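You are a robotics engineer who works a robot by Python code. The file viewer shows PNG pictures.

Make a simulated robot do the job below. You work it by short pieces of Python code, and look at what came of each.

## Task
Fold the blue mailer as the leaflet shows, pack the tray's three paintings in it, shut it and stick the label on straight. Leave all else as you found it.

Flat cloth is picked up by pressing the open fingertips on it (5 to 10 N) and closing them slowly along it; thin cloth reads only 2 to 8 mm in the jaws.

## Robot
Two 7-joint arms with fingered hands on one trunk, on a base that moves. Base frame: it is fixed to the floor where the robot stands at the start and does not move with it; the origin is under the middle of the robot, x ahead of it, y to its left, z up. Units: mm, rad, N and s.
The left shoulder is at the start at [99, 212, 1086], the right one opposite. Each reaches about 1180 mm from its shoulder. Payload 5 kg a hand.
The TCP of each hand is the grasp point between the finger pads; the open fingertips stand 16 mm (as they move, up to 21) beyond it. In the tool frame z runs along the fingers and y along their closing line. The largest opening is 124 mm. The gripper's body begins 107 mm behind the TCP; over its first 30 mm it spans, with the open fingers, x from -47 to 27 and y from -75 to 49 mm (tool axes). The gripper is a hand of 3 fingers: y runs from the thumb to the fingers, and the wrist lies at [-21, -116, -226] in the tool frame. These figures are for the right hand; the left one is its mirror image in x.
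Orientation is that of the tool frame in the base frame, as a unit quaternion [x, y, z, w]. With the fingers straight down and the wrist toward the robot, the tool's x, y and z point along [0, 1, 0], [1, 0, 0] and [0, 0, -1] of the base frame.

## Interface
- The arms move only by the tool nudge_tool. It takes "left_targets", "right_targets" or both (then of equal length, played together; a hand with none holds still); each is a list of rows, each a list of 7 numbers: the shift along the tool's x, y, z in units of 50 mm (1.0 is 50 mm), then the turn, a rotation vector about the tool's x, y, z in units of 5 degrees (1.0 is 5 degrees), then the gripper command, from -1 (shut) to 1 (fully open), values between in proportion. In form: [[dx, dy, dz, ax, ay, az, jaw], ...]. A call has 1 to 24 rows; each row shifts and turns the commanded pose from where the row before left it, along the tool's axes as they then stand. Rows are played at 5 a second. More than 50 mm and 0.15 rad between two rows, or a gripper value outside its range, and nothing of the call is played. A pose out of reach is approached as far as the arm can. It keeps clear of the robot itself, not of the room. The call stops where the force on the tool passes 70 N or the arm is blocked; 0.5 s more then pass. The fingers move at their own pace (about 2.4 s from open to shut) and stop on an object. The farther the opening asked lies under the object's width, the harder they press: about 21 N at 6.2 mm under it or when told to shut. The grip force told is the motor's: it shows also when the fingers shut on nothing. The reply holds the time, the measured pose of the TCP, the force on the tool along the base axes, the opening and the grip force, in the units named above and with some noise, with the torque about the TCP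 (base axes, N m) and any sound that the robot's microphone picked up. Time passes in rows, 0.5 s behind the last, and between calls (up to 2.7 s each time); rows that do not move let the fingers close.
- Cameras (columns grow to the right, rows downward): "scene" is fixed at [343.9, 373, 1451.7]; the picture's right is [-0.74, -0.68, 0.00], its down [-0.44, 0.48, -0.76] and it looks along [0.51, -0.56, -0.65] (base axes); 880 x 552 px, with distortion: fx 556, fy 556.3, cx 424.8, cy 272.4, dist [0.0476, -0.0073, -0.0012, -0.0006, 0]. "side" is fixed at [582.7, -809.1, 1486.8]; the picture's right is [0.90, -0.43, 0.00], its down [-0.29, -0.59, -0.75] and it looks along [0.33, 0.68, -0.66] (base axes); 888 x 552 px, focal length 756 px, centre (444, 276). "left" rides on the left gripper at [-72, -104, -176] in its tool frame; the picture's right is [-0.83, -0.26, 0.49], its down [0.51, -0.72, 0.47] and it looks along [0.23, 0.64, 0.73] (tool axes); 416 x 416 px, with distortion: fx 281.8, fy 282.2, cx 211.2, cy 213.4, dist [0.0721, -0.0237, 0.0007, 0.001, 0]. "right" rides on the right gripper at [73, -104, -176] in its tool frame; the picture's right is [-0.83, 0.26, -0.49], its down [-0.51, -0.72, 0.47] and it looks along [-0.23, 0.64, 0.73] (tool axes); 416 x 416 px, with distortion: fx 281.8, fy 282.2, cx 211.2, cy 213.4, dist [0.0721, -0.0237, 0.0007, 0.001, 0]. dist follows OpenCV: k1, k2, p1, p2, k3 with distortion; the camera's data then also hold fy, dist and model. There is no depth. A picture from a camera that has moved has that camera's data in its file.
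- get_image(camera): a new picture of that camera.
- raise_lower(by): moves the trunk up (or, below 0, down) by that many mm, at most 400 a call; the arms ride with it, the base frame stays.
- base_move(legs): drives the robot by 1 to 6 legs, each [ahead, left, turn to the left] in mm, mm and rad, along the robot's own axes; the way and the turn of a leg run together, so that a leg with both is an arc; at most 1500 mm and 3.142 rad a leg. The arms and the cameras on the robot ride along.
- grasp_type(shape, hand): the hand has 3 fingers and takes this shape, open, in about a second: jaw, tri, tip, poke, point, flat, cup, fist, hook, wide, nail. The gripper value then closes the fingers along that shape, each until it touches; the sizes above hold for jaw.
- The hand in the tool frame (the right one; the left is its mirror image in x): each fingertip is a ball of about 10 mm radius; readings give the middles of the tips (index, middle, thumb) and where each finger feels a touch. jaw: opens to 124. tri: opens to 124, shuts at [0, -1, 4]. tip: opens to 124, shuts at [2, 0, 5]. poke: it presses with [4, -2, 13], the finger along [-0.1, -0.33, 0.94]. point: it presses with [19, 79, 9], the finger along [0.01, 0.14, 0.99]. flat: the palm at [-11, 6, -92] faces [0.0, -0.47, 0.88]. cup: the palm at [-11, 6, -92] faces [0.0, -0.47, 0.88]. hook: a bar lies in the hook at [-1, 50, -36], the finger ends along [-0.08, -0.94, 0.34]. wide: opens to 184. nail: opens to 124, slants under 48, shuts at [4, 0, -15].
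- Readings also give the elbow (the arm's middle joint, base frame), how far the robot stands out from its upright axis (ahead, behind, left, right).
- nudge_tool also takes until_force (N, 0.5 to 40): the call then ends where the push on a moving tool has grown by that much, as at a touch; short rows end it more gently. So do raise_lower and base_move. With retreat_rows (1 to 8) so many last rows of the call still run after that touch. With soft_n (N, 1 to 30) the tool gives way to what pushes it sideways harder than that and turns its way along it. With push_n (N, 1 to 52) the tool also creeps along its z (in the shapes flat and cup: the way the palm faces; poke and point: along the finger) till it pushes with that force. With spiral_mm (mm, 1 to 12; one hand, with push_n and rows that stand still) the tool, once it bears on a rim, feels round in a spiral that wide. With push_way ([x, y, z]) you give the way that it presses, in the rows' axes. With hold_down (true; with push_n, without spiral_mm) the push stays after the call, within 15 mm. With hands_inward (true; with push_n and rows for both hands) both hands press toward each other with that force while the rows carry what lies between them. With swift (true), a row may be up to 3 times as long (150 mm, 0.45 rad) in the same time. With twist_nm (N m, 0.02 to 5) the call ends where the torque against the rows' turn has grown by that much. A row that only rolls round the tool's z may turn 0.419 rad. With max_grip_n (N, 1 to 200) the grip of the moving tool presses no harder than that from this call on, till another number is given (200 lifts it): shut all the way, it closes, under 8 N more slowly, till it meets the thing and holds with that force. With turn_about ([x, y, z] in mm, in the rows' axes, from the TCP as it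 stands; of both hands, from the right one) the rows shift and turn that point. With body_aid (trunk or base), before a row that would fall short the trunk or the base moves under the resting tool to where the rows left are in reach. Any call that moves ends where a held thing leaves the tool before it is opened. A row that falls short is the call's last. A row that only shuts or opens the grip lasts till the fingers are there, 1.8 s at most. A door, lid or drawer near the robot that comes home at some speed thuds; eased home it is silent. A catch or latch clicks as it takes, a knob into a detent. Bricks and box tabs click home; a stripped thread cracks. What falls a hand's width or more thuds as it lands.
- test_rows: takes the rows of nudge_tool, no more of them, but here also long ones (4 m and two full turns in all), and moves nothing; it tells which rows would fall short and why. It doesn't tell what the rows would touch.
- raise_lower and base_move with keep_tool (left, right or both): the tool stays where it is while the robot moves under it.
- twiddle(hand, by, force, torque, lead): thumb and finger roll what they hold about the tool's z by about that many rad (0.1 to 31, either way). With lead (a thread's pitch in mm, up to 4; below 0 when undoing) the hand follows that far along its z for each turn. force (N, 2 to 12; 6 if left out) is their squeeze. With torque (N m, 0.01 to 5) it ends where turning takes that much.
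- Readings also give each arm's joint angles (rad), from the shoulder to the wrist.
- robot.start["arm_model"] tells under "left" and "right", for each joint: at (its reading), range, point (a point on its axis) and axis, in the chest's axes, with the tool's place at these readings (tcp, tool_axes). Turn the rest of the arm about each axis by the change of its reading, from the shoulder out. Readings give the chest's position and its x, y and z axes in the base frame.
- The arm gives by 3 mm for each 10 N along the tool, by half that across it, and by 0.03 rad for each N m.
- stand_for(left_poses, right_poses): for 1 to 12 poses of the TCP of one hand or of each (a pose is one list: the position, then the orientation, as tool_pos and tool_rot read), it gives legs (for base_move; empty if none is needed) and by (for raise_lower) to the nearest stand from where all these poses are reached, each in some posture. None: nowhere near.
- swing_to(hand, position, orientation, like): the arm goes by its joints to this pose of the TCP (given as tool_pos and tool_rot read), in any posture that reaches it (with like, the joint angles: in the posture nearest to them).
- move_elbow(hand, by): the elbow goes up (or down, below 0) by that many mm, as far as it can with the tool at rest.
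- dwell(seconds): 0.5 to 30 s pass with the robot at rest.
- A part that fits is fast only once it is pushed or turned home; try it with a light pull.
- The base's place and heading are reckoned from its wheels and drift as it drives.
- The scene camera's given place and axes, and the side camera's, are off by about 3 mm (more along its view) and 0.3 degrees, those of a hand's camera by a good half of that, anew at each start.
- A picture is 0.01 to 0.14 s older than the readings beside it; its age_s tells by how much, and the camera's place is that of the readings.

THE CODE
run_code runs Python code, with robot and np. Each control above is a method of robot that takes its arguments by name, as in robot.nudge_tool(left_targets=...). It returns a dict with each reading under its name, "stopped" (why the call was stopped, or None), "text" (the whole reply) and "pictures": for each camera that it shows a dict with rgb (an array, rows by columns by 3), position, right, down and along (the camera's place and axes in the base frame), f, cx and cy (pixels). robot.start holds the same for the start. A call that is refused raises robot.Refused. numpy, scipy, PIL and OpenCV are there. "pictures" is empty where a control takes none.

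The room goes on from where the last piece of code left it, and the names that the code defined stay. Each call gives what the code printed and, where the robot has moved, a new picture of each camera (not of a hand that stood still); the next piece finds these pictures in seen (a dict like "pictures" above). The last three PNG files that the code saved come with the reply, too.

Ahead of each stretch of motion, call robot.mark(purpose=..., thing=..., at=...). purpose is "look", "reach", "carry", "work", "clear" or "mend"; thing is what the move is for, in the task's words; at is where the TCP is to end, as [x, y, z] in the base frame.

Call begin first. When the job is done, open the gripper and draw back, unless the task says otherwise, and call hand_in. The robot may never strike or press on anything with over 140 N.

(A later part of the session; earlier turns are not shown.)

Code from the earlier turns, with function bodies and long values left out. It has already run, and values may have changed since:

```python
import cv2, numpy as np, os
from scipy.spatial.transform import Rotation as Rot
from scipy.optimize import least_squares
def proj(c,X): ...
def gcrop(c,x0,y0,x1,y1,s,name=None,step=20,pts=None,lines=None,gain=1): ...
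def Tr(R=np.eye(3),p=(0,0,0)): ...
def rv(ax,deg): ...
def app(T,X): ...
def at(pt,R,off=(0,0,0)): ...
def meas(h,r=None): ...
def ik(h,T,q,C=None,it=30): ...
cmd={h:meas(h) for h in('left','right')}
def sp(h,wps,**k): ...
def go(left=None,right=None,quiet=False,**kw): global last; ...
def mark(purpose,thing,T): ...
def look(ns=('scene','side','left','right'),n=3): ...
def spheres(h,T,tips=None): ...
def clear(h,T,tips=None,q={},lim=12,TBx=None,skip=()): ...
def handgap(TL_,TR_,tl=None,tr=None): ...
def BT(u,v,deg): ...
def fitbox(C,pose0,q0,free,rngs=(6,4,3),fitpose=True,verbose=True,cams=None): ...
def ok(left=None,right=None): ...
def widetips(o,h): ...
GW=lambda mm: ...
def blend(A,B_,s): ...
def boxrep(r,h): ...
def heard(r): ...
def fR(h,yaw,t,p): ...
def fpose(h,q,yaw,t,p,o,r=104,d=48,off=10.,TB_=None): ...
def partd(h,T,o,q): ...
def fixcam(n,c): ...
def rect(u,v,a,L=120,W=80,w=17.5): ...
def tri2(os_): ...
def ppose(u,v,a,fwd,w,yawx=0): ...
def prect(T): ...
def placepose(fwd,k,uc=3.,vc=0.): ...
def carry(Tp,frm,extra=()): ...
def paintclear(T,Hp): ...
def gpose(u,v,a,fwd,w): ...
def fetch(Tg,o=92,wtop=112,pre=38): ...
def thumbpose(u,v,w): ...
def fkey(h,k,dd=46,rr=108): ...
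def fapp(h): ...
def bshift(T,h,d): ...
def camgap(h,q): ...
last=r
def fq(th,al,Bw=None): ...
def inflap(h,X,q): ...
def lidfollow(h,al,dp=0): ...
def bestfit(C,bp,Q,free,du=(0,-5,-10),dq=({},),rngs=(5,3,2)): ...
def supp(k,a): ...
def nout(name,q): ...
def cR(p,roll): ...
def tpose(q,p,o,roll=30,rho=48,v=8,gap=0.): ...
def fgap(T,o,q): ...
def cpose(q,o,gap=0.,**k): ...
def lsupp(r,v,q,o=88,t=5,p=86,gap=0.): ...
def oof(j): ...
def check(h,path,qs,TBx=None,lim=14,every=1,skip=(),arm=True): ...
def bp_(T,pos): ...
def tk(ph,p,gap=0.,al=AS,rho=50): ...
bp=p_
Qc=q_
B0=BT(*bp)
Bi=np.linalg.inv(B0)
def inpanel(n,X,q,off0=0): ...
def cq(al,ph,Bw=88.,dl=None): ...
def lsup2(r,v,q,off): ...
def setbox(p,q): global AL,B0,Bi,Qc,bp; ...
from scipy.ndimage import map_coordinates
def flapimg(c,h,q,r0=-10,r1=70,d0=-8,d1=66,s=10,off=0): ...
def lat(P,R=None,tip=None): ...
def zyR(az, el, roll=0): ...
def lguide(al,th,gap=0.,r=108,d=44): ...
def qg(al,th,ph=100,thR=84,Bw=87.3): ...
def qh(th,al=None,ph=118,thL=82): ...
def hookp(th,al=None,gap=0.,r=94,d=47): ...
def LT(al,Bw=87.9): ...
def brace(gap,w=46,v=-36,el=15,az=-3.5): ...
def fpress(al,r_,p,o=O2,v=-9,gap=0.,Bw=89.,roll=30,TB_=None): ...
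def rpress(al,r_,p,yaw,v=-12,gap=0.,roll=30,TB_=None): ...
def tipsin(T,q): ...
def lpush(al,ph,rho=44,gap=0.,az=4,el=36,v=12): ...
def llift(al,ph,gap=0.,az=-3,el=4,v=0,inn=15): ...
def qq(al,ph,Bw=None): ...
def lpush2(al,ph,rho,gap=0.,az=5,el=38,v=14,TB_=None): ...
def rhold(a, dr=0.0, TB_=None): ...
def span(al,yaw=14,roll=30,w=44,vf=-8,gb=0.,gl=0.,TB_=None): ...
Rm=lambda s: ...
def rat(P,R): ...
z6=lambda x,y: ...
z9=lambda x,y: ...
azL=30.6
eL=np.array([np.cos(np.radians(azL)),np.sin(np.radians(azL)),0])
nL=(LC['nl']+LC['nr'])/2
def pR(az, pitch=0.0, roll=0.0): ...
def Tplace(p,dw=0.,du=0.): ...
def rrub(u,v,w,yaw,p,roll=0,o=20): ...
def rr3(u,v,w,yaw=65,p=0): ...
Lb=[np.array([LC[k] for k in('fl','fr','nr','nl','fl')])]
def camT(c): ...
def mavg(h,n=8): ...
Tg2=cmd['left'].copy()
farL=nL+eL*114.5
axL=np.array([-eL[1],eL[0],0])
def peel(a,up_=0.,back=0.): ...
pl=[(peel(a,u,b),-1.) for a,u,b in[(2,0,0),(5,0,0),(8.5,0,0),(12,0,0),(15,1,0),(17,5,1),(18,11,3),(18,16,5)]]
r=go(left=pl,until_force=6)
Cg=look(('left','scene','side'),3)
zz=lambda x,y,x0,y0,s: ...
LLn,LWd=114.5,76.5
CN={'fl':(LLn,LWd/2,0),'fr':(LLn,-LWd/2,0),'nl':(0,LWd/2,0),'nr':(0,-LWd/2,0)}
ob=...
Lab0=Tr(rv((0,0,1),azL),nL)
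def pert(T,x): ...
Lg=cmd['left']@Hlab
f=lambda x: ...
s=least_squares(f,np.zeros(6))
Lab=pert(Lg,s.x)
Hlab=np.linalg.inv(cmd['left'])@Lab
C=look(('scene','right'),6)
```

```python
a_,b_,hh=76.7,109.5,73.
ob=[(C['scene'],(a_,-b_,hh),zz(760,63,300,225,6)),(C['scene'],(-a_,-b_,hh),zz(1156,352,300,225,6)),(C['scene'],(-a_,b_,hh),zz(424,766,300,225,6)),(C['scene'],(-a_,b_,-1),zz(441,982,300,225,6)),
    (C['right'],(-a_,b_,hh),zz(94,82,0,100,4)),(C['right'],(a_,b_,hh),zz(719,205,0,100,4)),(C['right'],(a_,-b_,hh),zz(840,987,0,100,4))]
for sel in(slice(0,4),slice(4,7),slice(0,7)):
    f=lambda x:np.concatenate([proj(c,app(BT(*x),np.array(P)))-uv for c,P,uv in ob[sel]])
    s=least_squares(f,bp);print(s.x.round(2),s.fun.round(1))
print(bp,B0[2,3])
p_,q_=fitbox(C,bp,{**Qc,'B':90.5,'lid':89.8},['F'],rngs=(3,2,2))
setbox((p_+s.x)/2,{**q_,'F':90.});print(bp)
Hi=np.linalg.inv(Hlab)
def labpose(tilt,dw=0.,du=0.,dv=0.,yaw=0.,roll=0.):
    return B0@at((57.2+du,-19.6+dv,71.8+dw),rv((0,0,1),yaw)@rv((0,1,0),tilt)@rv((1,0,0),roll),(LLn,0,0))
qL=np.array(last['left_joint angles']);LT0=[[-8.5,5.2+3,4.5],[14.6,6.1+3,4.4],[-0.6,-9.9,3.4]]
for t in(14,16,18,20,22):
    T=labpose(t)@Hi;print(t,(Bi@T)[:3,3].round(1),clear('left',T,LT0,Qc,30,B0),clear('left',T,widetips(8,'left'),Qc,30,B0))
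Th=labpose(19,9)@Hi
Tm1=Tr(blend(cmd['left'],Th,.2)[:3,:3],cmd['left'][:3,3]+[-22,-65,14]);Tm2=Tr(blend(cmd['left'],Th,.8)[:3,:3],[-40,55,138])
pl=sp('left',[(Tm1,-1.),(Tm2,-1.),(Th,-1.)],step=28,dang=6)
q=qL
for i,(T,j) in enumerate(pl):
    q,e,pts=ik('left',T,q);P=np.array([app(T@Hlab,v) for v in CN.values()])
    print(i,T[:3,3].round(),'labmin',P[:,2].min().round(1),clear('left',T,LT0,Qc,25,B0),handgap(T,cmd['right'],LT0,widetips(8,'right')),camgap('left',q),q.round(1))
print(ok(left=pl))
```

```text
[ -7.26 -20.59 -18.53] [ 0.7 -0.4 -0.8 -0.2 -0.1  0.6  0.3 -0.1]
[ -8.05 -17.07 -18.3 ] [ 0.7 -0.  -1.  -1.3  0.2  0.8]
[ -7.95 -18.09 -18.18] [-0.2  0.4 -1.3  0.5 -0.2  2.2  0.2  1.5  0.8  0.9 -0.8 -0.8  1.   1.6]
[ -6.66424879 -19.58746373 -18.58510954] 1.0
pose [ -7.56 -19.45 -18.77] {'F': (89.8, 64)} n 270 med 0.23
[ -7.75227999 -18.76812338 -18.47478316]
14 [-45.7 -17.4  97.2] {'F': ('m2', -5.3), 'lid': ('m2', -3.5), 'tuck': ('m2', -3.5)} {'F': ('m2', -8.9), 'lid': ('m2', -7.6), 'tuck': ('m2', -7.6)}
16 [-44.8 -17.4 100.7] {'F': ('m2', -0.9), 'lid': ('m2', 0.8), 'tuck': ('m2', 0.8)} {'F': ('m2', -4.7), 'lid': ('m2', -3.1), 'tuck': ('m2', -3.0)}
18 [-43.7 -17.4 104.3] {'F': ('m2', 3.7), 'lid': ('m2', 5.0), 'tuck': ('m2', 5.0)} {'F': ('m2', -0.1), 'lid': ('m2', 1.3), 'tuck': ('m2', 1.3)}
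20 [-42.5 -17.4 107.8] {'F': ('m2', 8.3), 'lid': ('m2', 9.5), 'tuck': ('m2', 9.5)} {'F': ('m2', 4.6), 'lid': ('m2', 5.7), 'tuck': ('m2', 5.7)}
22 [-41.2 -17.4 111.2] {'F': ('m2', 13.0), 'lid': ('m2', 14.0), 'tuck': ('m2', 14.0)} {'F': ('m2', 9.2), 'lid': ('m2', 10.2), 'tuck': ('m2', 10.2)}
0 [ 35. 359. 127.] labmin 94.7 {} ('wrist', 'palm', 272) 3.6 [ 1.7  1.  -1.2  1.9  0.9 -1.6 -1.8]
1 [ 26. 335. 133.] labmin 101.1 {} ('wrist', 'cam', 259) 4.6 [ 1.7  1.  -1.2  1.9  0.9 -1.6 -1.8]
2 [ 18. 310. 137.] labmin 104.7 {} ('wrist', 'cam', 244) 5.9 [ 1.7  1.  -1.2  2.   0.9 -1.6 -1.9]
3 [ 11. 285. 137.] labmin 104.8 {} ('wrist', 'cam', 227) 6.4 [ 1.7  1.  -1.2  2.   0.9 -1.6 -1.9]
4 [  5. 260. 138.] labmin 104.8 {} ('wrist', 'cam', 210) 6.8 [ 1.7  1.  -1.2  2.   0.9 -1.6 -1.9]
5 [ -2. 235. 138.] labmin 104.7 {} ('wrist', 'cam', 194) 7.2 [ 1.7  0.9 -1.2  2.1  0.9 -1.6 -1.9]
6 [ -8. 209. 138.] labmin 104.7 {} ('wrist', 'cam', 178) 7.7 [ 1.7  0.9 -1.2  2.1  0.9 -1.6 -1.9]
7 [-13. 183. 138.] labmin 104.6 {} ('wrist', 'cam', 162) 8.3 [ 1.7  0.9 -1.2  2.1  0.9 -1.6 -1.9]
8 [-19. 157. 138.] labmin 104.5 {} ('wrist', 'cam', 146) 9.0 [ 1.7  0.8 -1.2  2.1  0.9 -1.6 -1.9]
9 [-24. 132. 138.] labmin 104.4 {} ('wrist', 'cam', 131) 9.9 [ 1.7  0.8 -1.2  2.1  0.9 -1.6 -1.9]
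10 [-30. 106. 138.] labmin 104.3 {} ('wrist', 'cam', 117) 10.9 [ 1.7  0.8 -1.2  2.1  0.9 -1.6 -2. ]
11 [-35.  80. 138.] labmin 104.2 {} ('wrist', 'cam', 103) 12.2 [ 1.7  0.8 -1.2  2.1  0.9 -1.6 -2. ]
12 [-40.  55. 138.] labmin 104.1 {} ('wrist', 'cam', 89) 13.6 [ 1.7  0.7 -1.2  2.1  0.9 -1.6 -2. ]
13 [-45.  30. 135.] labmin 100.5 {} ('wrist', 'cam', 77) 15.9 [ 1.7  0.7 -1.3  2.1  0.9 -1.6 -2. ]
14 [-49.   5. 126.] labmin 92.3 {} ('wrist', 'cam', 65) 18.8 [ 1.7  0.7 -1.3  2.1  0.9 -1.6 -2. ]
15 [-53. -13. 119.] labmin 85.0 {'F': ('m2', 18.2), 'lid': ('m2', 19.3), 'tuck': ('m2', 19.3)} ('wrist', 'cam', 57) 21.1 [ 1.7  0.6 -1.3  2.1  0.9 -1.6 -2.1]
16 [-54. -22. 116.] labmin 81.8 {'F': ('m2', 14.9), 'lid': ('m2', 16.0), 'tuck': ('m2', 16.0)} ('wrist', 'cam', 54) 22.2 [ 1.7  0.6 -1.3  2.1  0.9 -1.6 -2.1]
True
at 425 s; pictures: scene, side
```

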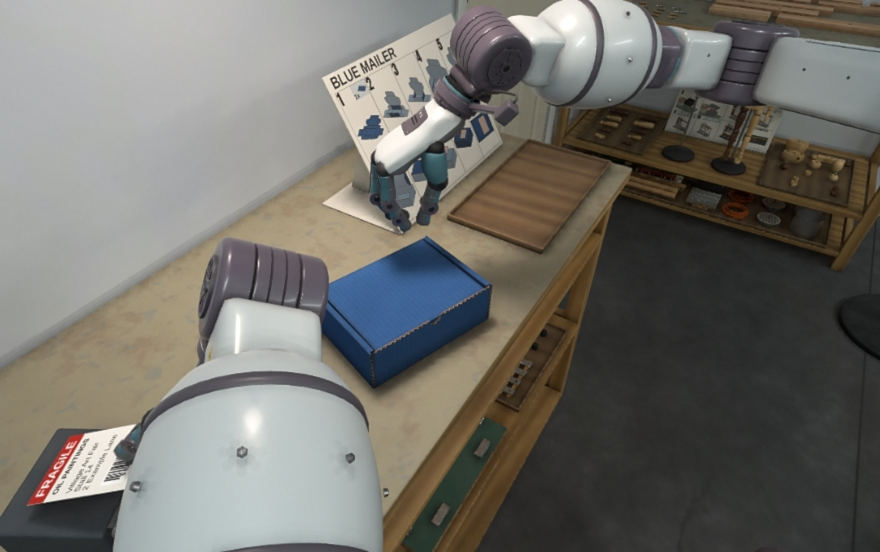

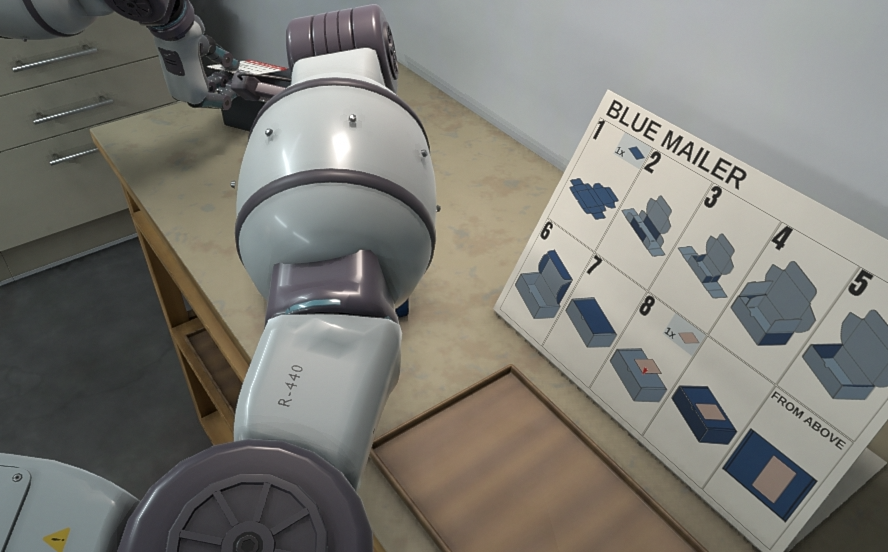

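```python
Th=labpose(23,9)@Hi
Tm1=Tr(blend(cmd['left'],Th,.2)[:3,:3],cmd['left'][:3,3]+[-22,-65,14]);Tm2=Tr(blend(cmd['left'],Th,.8)[:3,:3],[-38,55,142])
pl=sp('left',[(Tm1,-1.),(Tm2,-1.),(Th,-1.)],step=28,dang=6)
mark('carry','label to its place on the lid',Th)
r=go(left=pl)
print(r['left_fingertips'],r.get('left_touch'))
C=look(n=5)
def lablines(L): return [np.array([app(L,CN[k]) for k in('fl','fr','nr','nl','fl')])]
def toplines(): return [np.array([app(B0,(x*76.7,y*109.5,73)) for x,y in((1,1),(1,-1),(-1,-1),(-1,1),(1,1))])]
L_=lablines(cmd['left']@Hlab)+toplines()
gcrop(C['left'],100,140,416,416,4,'a.png',lines=L_);gcrop(C['right'],0,100,240,416,4,'b.png',lines=L_);gcrop(C['scene'],300,225,505,395,6,'c.png',lines=L_,step=10)
```

```text
t 428.5 stopped: None ["left joints allow a turn about the tool's z of: [2.269, -3.491]"]
  left tcp [-50.2 -25.4 122.8] off [ 1.5 -3.  -0.1] 0.3deg F [-0.5 -0.8 -0.2] open 0.1 11.6 elbow [-286.  423.  247.] q [1.737, 0.59, -1.272, 2.079, 1.019, -1.599, -2.086]
     tips [[-46.2, -18.7, 115.0], [-54.2, -39.6, 115.4], [-42.2, -26.5, 129.8]] {'left_touch': [[-8.3, -1.5, 4.2], [15.1, -2.0, 3.6], [-0.2, -2.0, 3.9]], "left joints allow a turn about the tool's z of": [2.269, -3.491]}
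[[-7.7, 5.8, 5.4], [14.6, 6.1, 4.4], [-1.5, -10.1, 3.2]] [[-8.3, -1.5, 4.2], [15.1, -2.0, 3.6], [-0.2, -2.0, 3.9]]
at 429 s; pictures: scene, left, side, a.png, b.png, c.png
```

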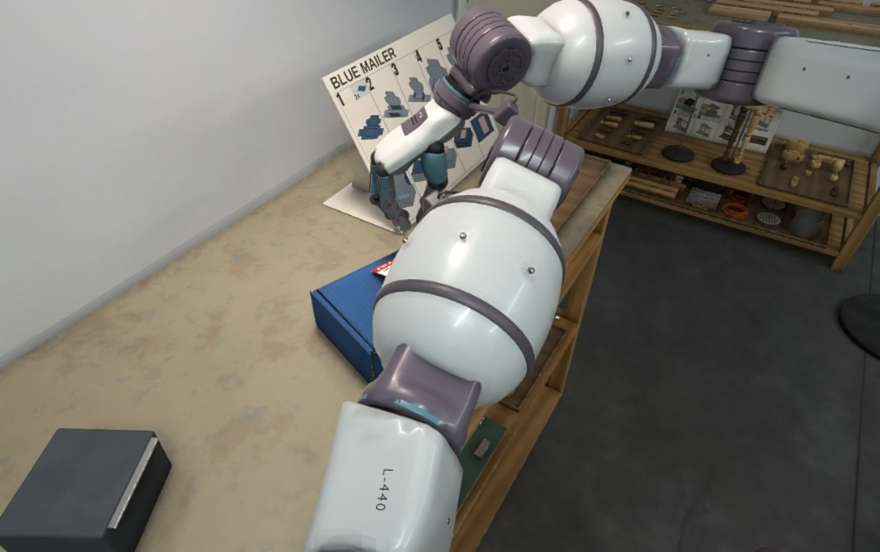

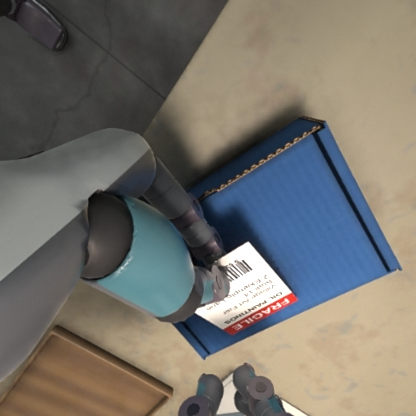

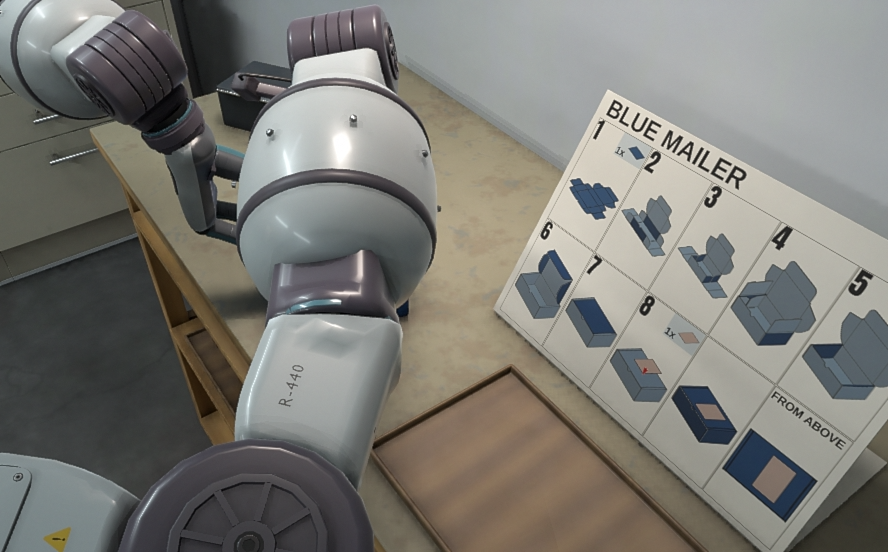

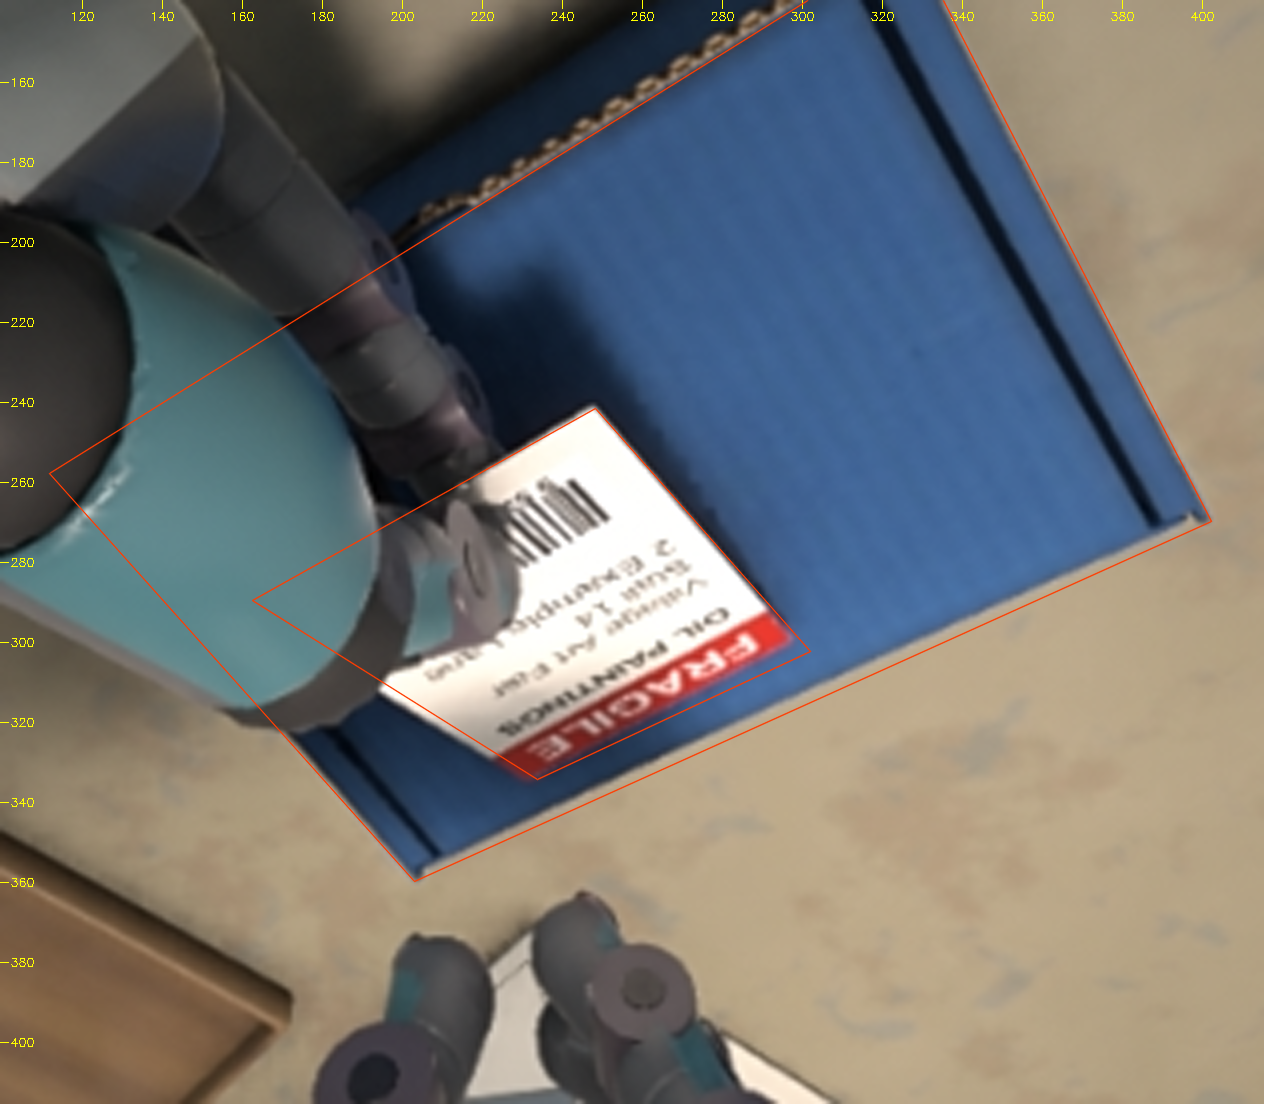

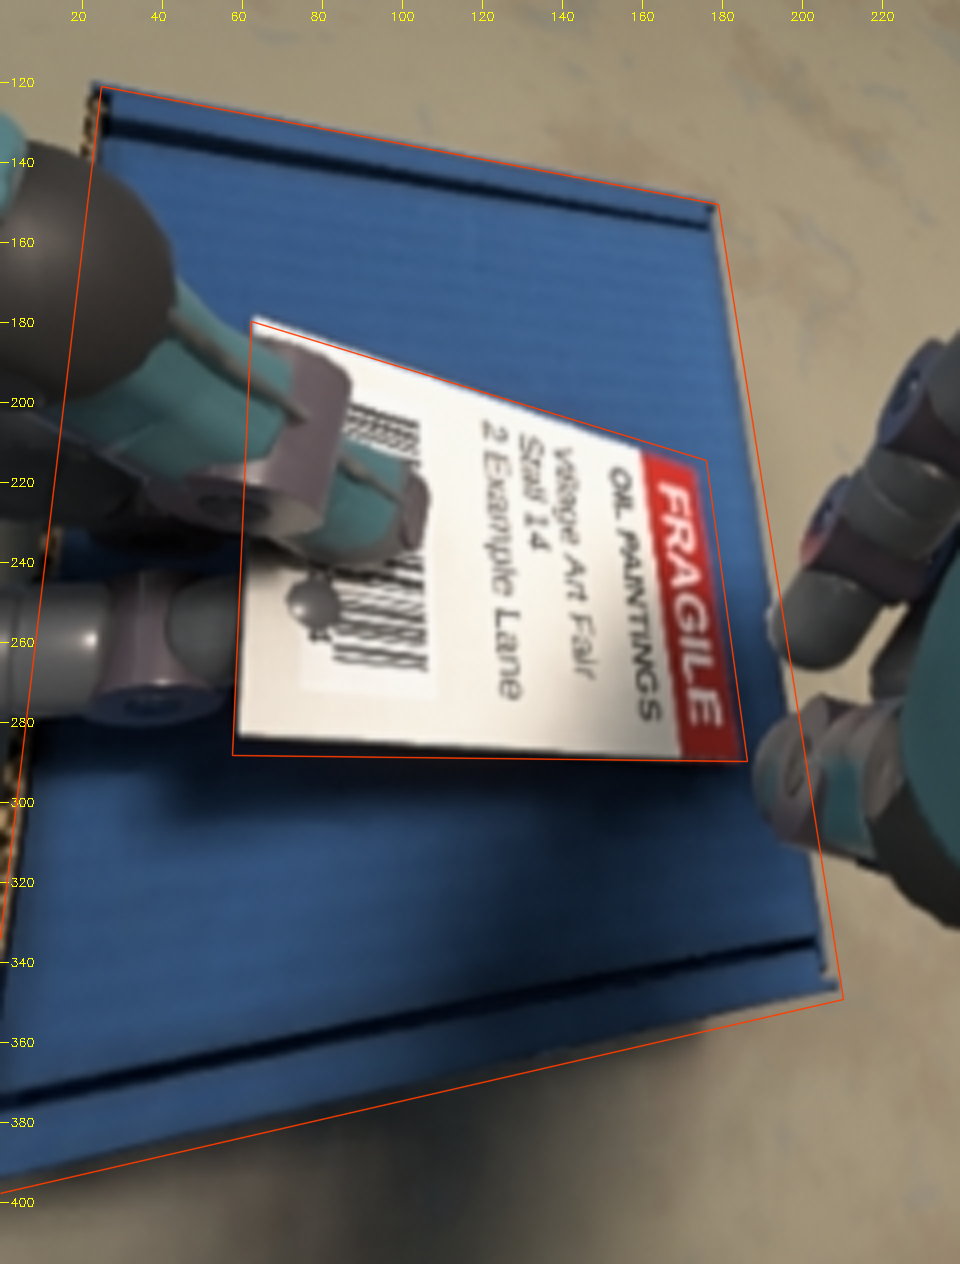

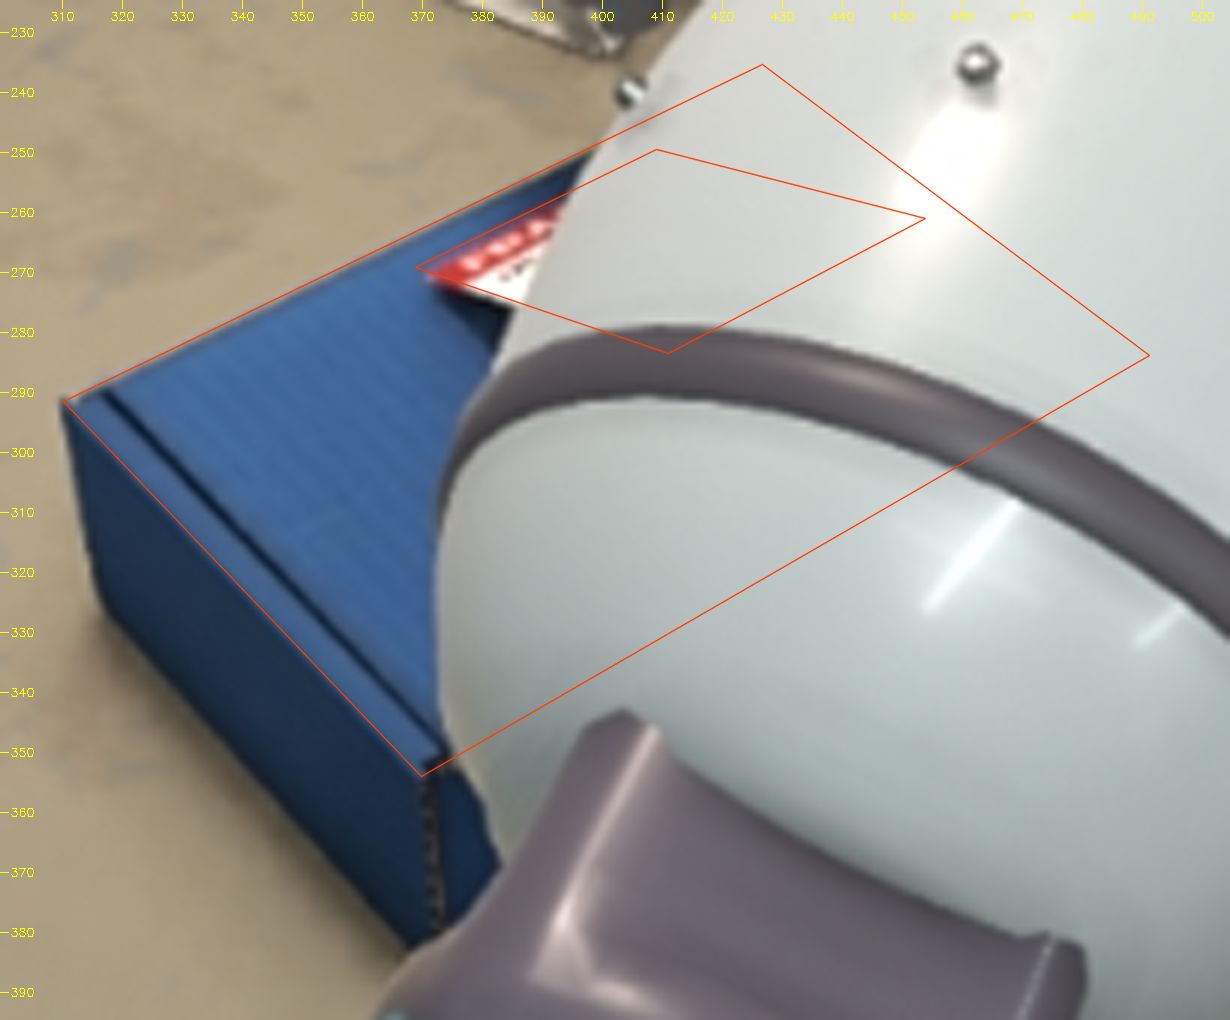

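```python
def edgeobs(c,A,B,Nin,chan,rng=6,n=40,ok_in=None,ok_out=None):
    im=c['rgb'].astype(float);F=chan(im);out=[];ts=np.arange(-rng,rng+.01,.25)
    for s in np.linspace(.04,.96,n):
        P=A+(B-A)*s;u=proj(c,P);t=proj(c,P+(B-A)*.01)-u;t/=np.linalg.norm(t)+1e-9;m=np.array([-t[1],t[0]]);m*=np.sign((proj(c,P+Nin)-u)@m)
        if not(rng+2<u[0]<im.shape[1]-rng-2 and rng+2<u[1]<im.shape[0]-rng-2): continue
        uv=u+ts[:,None,None]*m+np.array([-1,0,1.])[None,:,None]*t
        col=np.stack([map_coordinates(im[...,k],[uv[...,1],uv[...,0]],order=1).mean(1) for k in range(3)],-1)
        if not(ok_in(col[-4:].mean(0)) and ok_out(col[:4].mean(0))): continue
        p=chan(col);g=np.gradient(p);j=int(np.argmax(g[3:-3]))+3;lo,hi=max(j-6,0),min(j+7,len(ts));w=np.clip(g[lo:hi],0,None)
        out.append((s,u+m*(w@ts[lo:hi]/w.sum()),m))
    return out
isblue=lambda c:(c[2]-c[0])/(c[2]+c[0]+10)>.2
islab=lambda c:c[0]>c[2]+3 and (c[0]>150 or c[0]>1.8*c[1])
istab=lambda c:c[0]>c[2]+5
def campert(c,x):
    c=dict(c);R=Rot.from_rotvec(np.radians(x[3:])).as_matrix();c['position']=c['position']+x[:3]
    for k in('right','down','along'): c[k]=R@c[k]
    return c
def labfit(C,L0,cams=('left','right'),flat=False,verbose=True):
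    a_,b_=76.7,109.5
    BE=[((-a_,b_,73),(a_,b_,73),(0,-1,0)),((-a_,-b_,73),(a_,-b_,73),(0,1,0)),((a_-.5,-95,71.8),(a_-.5,95,71.8),(-1,0,0))]
    LE=[('nl','fl',(0,-1,0)),('nr','fr',(0,1,0)),('fl','fr',(-1,0,0)),('nl','nr',(1,0,0))]
    x=np.zeros(6+6*len(cams)+3)
    for rng in(7,4,3):
        O=[]
        for k,cn in enumerate(cams):
            c=campert(C[cn],x[6+6*k:12+6*k]);L=pert(L0,x[:6])
            for i,(A,B,N) in enumerate(BE):
                for s,u,m in edgeobs(c,app(B0,A),app(B0,B),B0[:3,:3]@N,lambda a:a[...,2]-a[...,0],rng,ok_in=isblue,ok_out=istab): O.append((k,0,i,np.array(A)+(np.array(B)-A)*s,u,m))
            for i,(A,B,N) in enumerate(LE):
                for s,u,m in edgeobs(c,app(L,CN[A]),app(L,CN[B]),L[:3,:3]@N,lambda a:a[...,0],rng,ok_in=islab,ok_out=isblue): O.append((k,1,i,np.array(CN[A])+(np.array(CN[B])-CN[A])*s,u,m))
        K=np.array([o[0] for o in O]);Ty=np.array([o[1] for o in O]);I=np.array([o[2] for o in O]);P=np.array([o[3] for o in O],float);U=np.array([o[4] for o in O]);M=np.array([o[5] for o in O])
        Nl=np.array([LE[i][2] if t else (0,0,0) for t,i in zip(Ty,I)],float)
        def f(x):
            Pb=P.copy();Pb[(Ty==0)&(I==2),0]+=x[-1];Pl=P-Nl*np.array([x[-3],x[-2],0])
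            W=np.where(Ty[:,None]==1,app(pert(L0,x[:6]),Pl),app(B0,Pb));r=np.zeros(len(O))
            for k,cn in enumerate(cams): r[K==k]=((proj(campert(C[cn],x[6+6*k:12+6*k]),W[K==k])-U[K==k])*M[K==k]).sum(1)
            pri=[x[:6]*(np.array([.02,.02,3,6,6,.02]) if flat else .05)]+[x[6+6*k:12+6*k]/np.array([1.5,1.5,1.5,.4,.4,.4]) for k in range(len(cams))]+[x[-3:]*[2,2,1.5]]
            return np.concatenate([r]+pri)
        so=least_squares(f,x,loss='soft_l1',f_scale=.6);x=so.x
    L=pert(L0,x[:6]);Lb_=Bi@L
    if verbose:
        print('n',{(cams[k],t,i):int(((K==k)&(Ty==t)&(I==i)).sum()) for k in range(len(cams)) for t in(0,1) for i in range(4) if ((K==k)&(Ty==t)&(I==i)).any()},'med',np.median(np.abs(so.fun[:len(O)])).round(2))
        print('x',x.round(2));print({k:app(Lb_,v).round(1).tolist() for k,v in CN.items()})
        print('yaw long %.2f  yaw far edge %.2f tilt %.1f roll %.2f'%(np.degrees(np.arctan2(Lb_[1,0],Lb_[0,0])),np.degrees(np.arctan2(-Lb_[0,1],Lb_[1,1])),np.degrees(np.arcsin(-Lb_[2,0])),np.degrees(np.arcsin(Lb_[2,1]))))
    return L,{cn:campert(C[cn],x[6+6*k:12+6*k]) for k,cn in enumerate(cams)}
Lh,Cc=labfit(C,cmd['left']@Hlab)
L_=lablines(Lh)+toplines()
gcrop(Cc['left'],100,100,416,416,4,'a.png',lines=L_);gcrop(Cc['right'],0,100,240,416,4,'b.png',lines=L_);gcrop(C['scene'],300,225,505,395,6,'c.png',lines=L_,step=10)
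```

```text
n {('left', 0, 0): 40, ('left', 0, 1): 14, ('left', 0, 2): 40, ('left', 1, 0): 13, ('left', 1, 1): 23, ('left', 1, 2): 37, ('left', 1, 3): 3, ('right', 0, 0): 40, ('right', 0, 1): 16, ('right', 0, 2): 29, ('right', 1, 0): 40, ('right', 1, 1): 15, ('right', 1, 2): 37, ('right', 1, 3): 3} med 0.1
x [ 0.2   0.26  1.93 -2.9   1.78 -1.19  1.47  0.86  0.81 -0.13  0.15 -0.14 -0.76 -1.91  1.46 -0.03 -0.12 -0.1   0.18  0.14 -0.05]
{'fl': [56.6, 16.4, 77.2], 'fr': [56.8, -60.0, 81.4], 'nl': [-47.3, 18.9, 125.2], 'nr': [-47.2, -57.5, 129.3]}
yaw long -1.35  yaw far edge 0.09 tilt 24.7 roll -3.13
at 429 s; pictures: a.png, b.png, c.png
```

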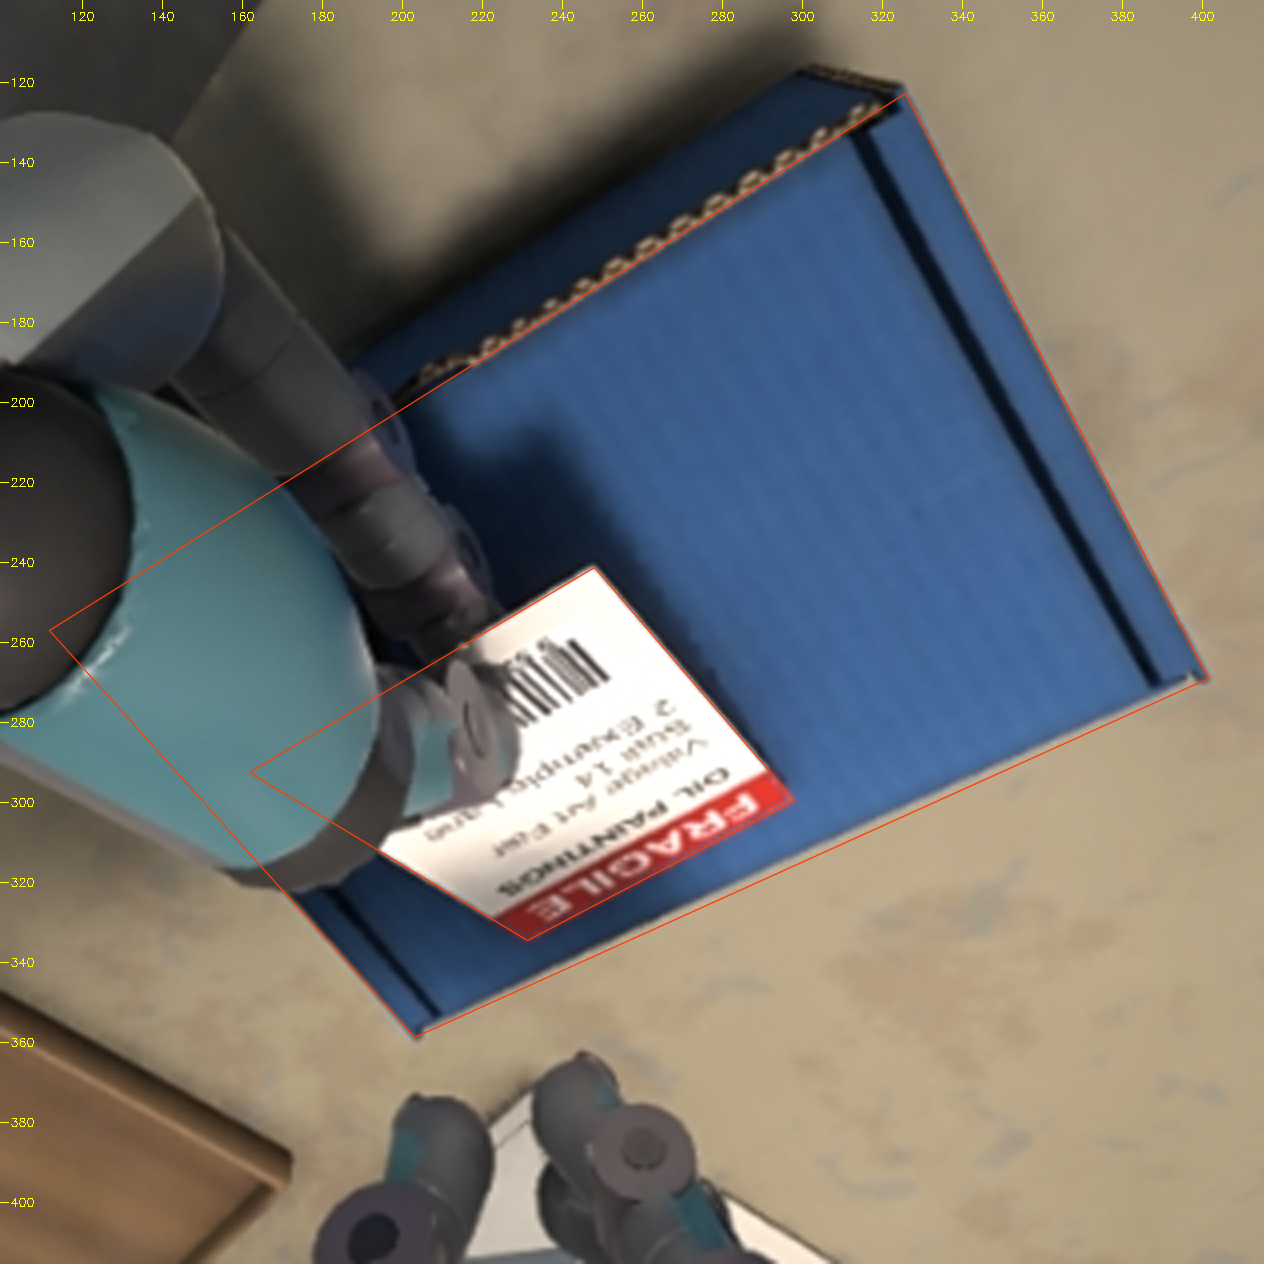

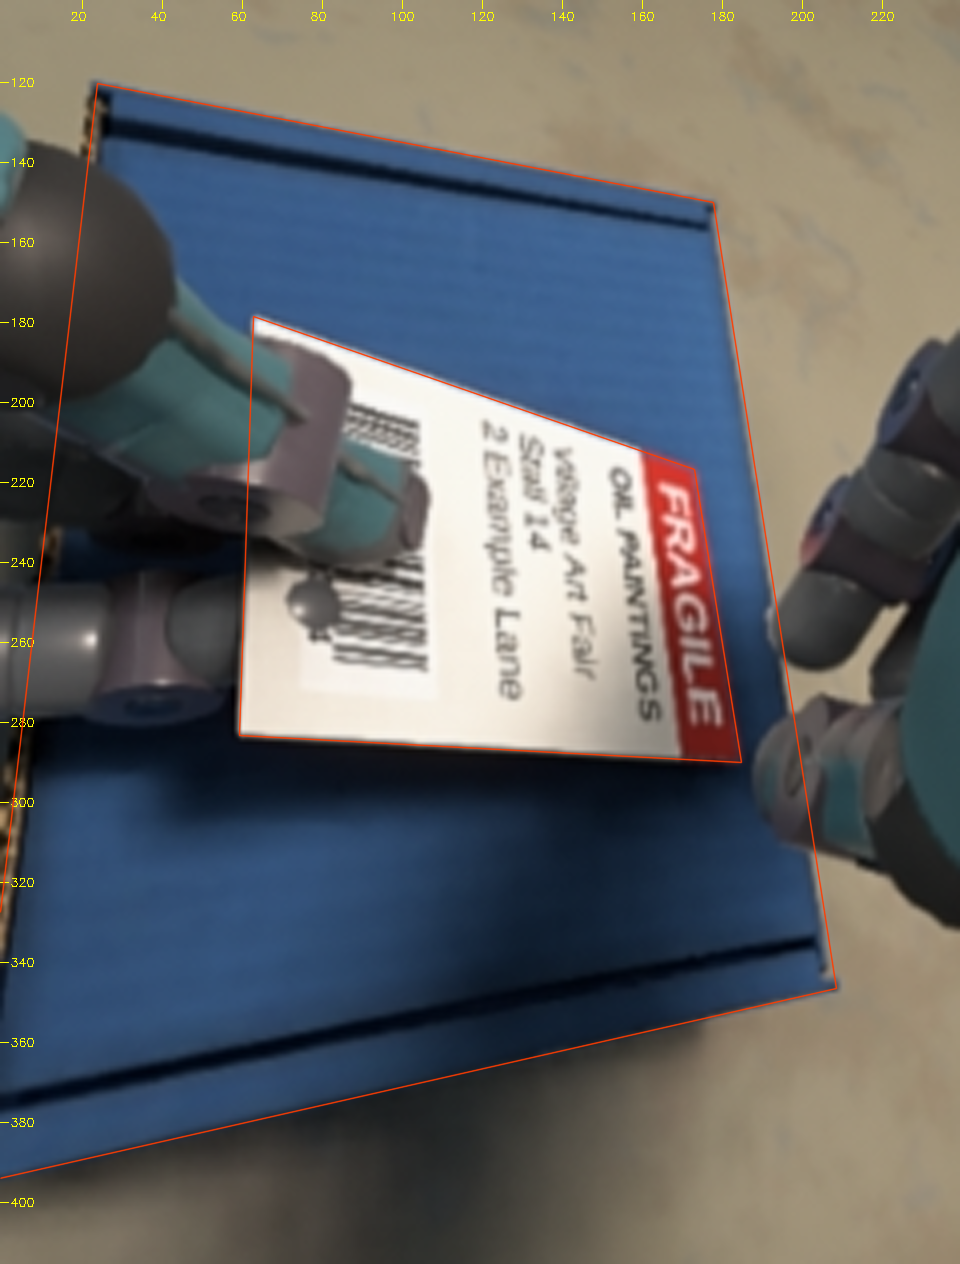

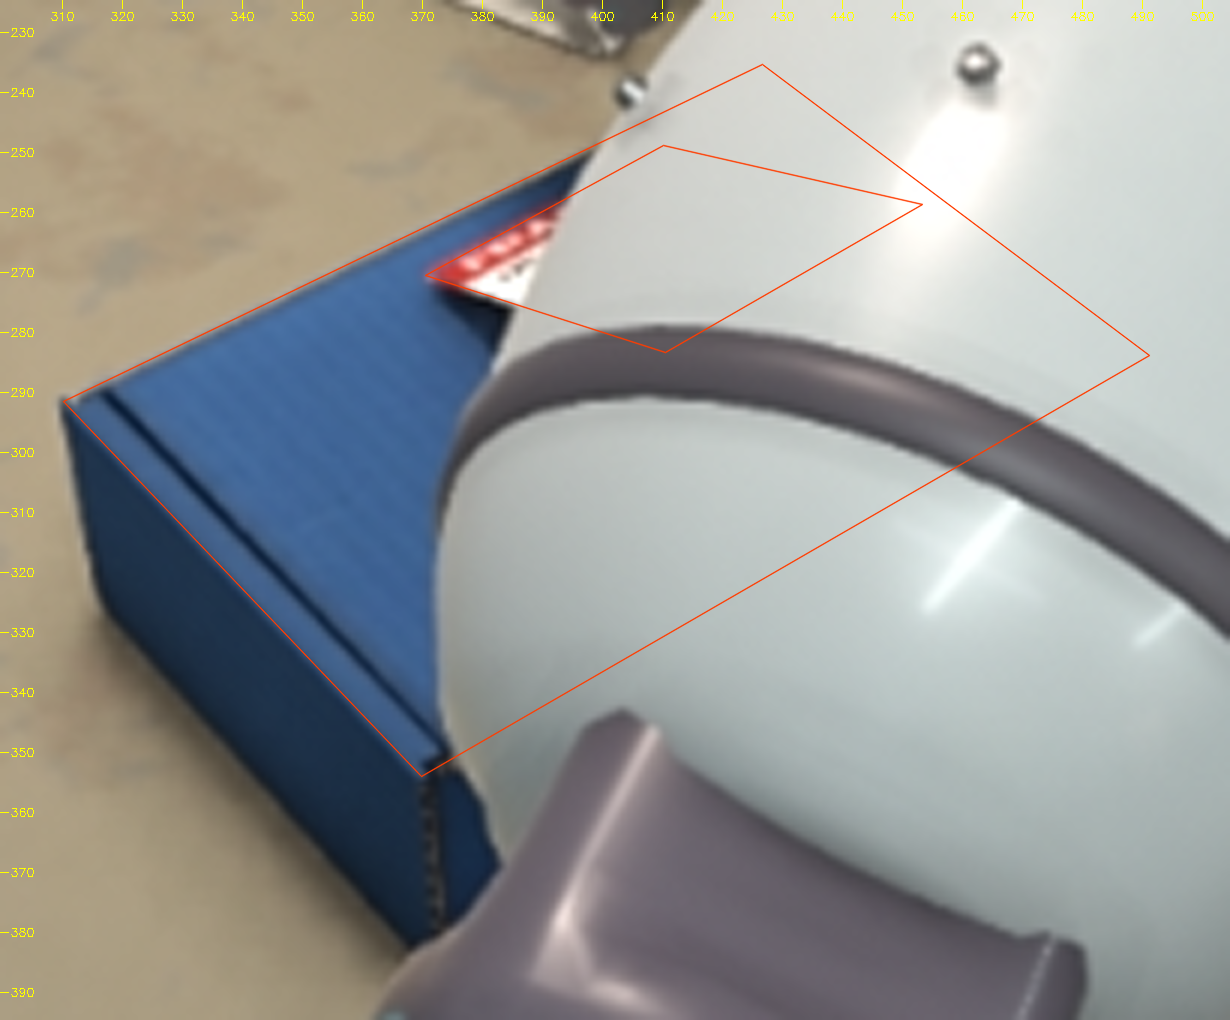

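```python
Hlab=np.linalg.inv(cmd['left'])@Lh;Hi=np.linalg.inv(Hlab)
RT8=np.array(widetips(8,'right'),float)
def rpin(u,v,w,yaw=73,p=3,o=8):
    t=np.array(widetips(o,'right'),float);return B0@at((u,v,w),rv((0,0,1),yaw)@cR(p,0),(t[0]+t[2])/2)
TL1=labpose(24,4.5)@Hi;TL2=labpose(23.5,-.8)@Hi
pl=sp('left',[(TL1,-1.),(TL2,-1.)],step=3,dang=2,n=7)
pr=sp('right',[(rpin(52,-30,112),GW(8)),(rpin(50.5,-19.6,95),GW(8))],step=14,dang=4,n=7)
print(len(pl),len(pr),[app(Bi@pr[-1][0],t).round(1).tolist() for t in RT8])
for (a,_),(b,_) in zip(pl,pr):
    X,r_,ID=spheres('right',b,RT8);P=app(np.linalg.inv(a@Hlab),X);m=(P[:,0]>-5)&(P[:,0]<LLn+5)&(abs(P[:,1])<45)
    print([app(Bi@a@Hlab,CN[k]).round(1).tolist() for k in('fl','fr')],handgap(a,b,LT0,RT8),clear('left',a,LT0,Qc,25,B0),(P[m,2]-r_[m]).min().round(1) if m.any() else None)
check('right',pr,Qc,every=3)
print(ok(pl,pr))
```

```text
7 7 [[50.3, -4.9, 95.0], [74.2, -12.2, 94.5], [50.7, -34.3, 95.0]]
[[56.8, 16.9, 77.1], [56.9, -59.6, 80.4]] ('wrist', 'cam', 40) {'F': ('m2', 23.2), 'lid': ('m2', 24.1), 'tuck': ('m2', 24.1)} 38.2
[[57.0, 17.8, 76.7], [57.0, -58.7, 78.4]] ('wrist', 'cam', 44) {'F': ('m2', 21.0), 'lid': ('m2', 21.9), 'tuck': ('m2', 21.9)} 33.6
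[[57.2, 18.7, 76.2], [57.2, -57.8, 76.2]] ('wrist', 'cam', 48) {'F': ('m2', 18.8), 'lid': ('m2', 19.7), 'tuck': ('m2', 19.7)} 29.8
[[57.2, 18.7, 74.7], [57.2, -57.8, 74.7]] ('wrist', 'cam', 55) {'F': ('m2', 16.8), 'lid': ('m2', 17.7), 'tuck': ('m2', 17.7)} 24.2
[[57.2, 18.7, 73.0], [57.2, -57.8, 73.0]] ('wrist', 'cam', 58) {'F': ('m2', 14.8), 'lid': ('m2', 15.7), 'tuck': ('m2', 15.7)} 17.4
[[57.2, 18.7, 71.6], [57.2, -57.8, 71.6]] ('wrist', 'cam', 56) {'F': ('m2', 13.1), 'lid': ('m2', 14.1), 'tuck': ('m2', 14.1)} 10.8
[[57.2, 18.6, 71.0], [57.2, -57.9, 71.0]] ('wrist', 'cam', 56) {'F': ('m2', 12.4), 'lid': ('m2', 13.3), 'tuck': ('m2', 13.3)} 7.4
r 0 [ 52. -56. 141.] o7 {} cam 45.3 {}  [ 1.8  0.7 -1.3  1.8  1.3 -1.2  0.3]
r 3 [ 56. -35. 120.] o7 {} cam 45.3 {}  [ 1.8  0.7 -1.2  1.7  1.3 -1.   0. ]
r 6 [ 55. -21.  99.] o7 {'B': ('m3', 12.3), 'lid': ('t3', 11.4)} cam 45.3 {}  [ 1.8  0.7 -1.2  1.7  1.3 -1.   0. ]
True
at 429 s; pictures: scene, side
```

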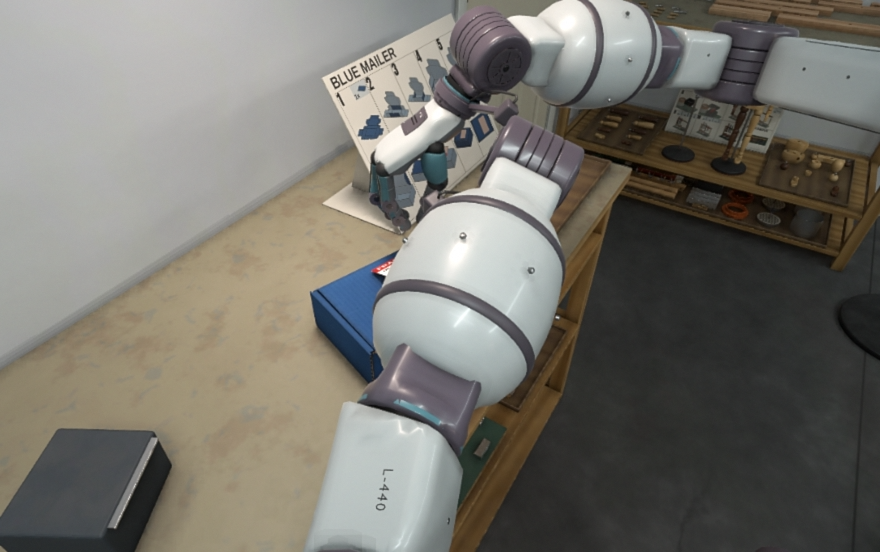

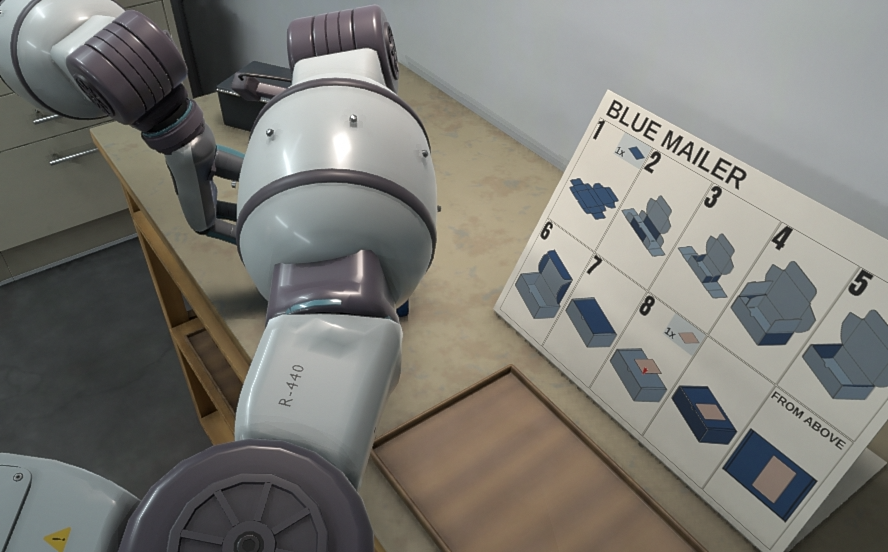

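```python
mark('carry','label, set its far edge on the lid',TL2)
r=go(left=pl,right=pr,until_force=5,quiet=True)
for h in('left','right'): boxrep(r,h)
print(heard(r),r['left_fingertips'])
C=look(('left','right','scene'),5)
Lh,Cc=labfit(C,cmd['left']@Hlab)
L_=lablines(Lh)+toplines()
gcrop(Cc['left'],100,100,416,416,4,'a.png',lines=L_);gcrop(Cc['right'],0,60,300,416,3,'b.png',lines=L_)
```

```text
431.6 left None open 0.1 12.1 F [0.  0.  0.2] Tq [ 0.04 -0.01  0.03] tcp [-40.7 -17.5 111.4]
   tips [[-38.9, -9.5, 104.1], [-39.9, -31.8, 103.2], [-33.0, -16.4, 118.7]] touch [[-36.7, -9.6, 110.1], [-36.9, -32.6, 111.0], [-36.0, -17.5, 111.6]]
431.6 right None open 7.7 0.0 F [-0.3 -0.1  1. ] Tq [-0.02  0.01  0.01] tcp [ 54.9 -21.   98.7]
   tips [[51.3, -5.7, 94.7], [73.0, -11.6, 95.6], [50.5, -33.8, 94.3]] touch []
EXTRA ["left joints allow a turn about the tool's z of: [2.269, -3.491]", "right joints allow a turn about the tool's z of: [2.967, -2.967]"]
None [[-7.7, 5.8, 5.4], [14.6, 6.1, 4.4], [-1.5, -10.1, 3.2]]
n {('left', 0, 0): 40, ('left', 0, 1): 22, ('left', 0, 2): 23, ('left', 1, 0): 39, ('left', 1, 1): 15, ('left', 1, 2): 12, ('left', 1, 3): 7, ('right', 0, 0): 40, ('right', 0, 2): 18, ('right', 1, 0): 34, ('right', 1, 1): 7, ('right', 1, 2): 9} med 0.05
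x [-2.34  1.3  -0.11 -0.19 -1.4   0.1   0.02  1.02  0.96 -0.07  0.18 -0.11 -0.   -0.54  1.33  0.06 -0.05 -0.08  0.01 -0.06  0.01]
{'fl': [56.0, 20.1, 74.3], 'fr': [56.2, -56.4, 74.5], 'nl': [-50.1, 19.9, 117.4], 'nr': [-49.9, -56.6, 117.6]}
yaw long 0.11  yaw far edge 0.16 tilt 22.1 roll -0.14
at 432 s; pictures: scene, right, left, side, a.png, b.png
```

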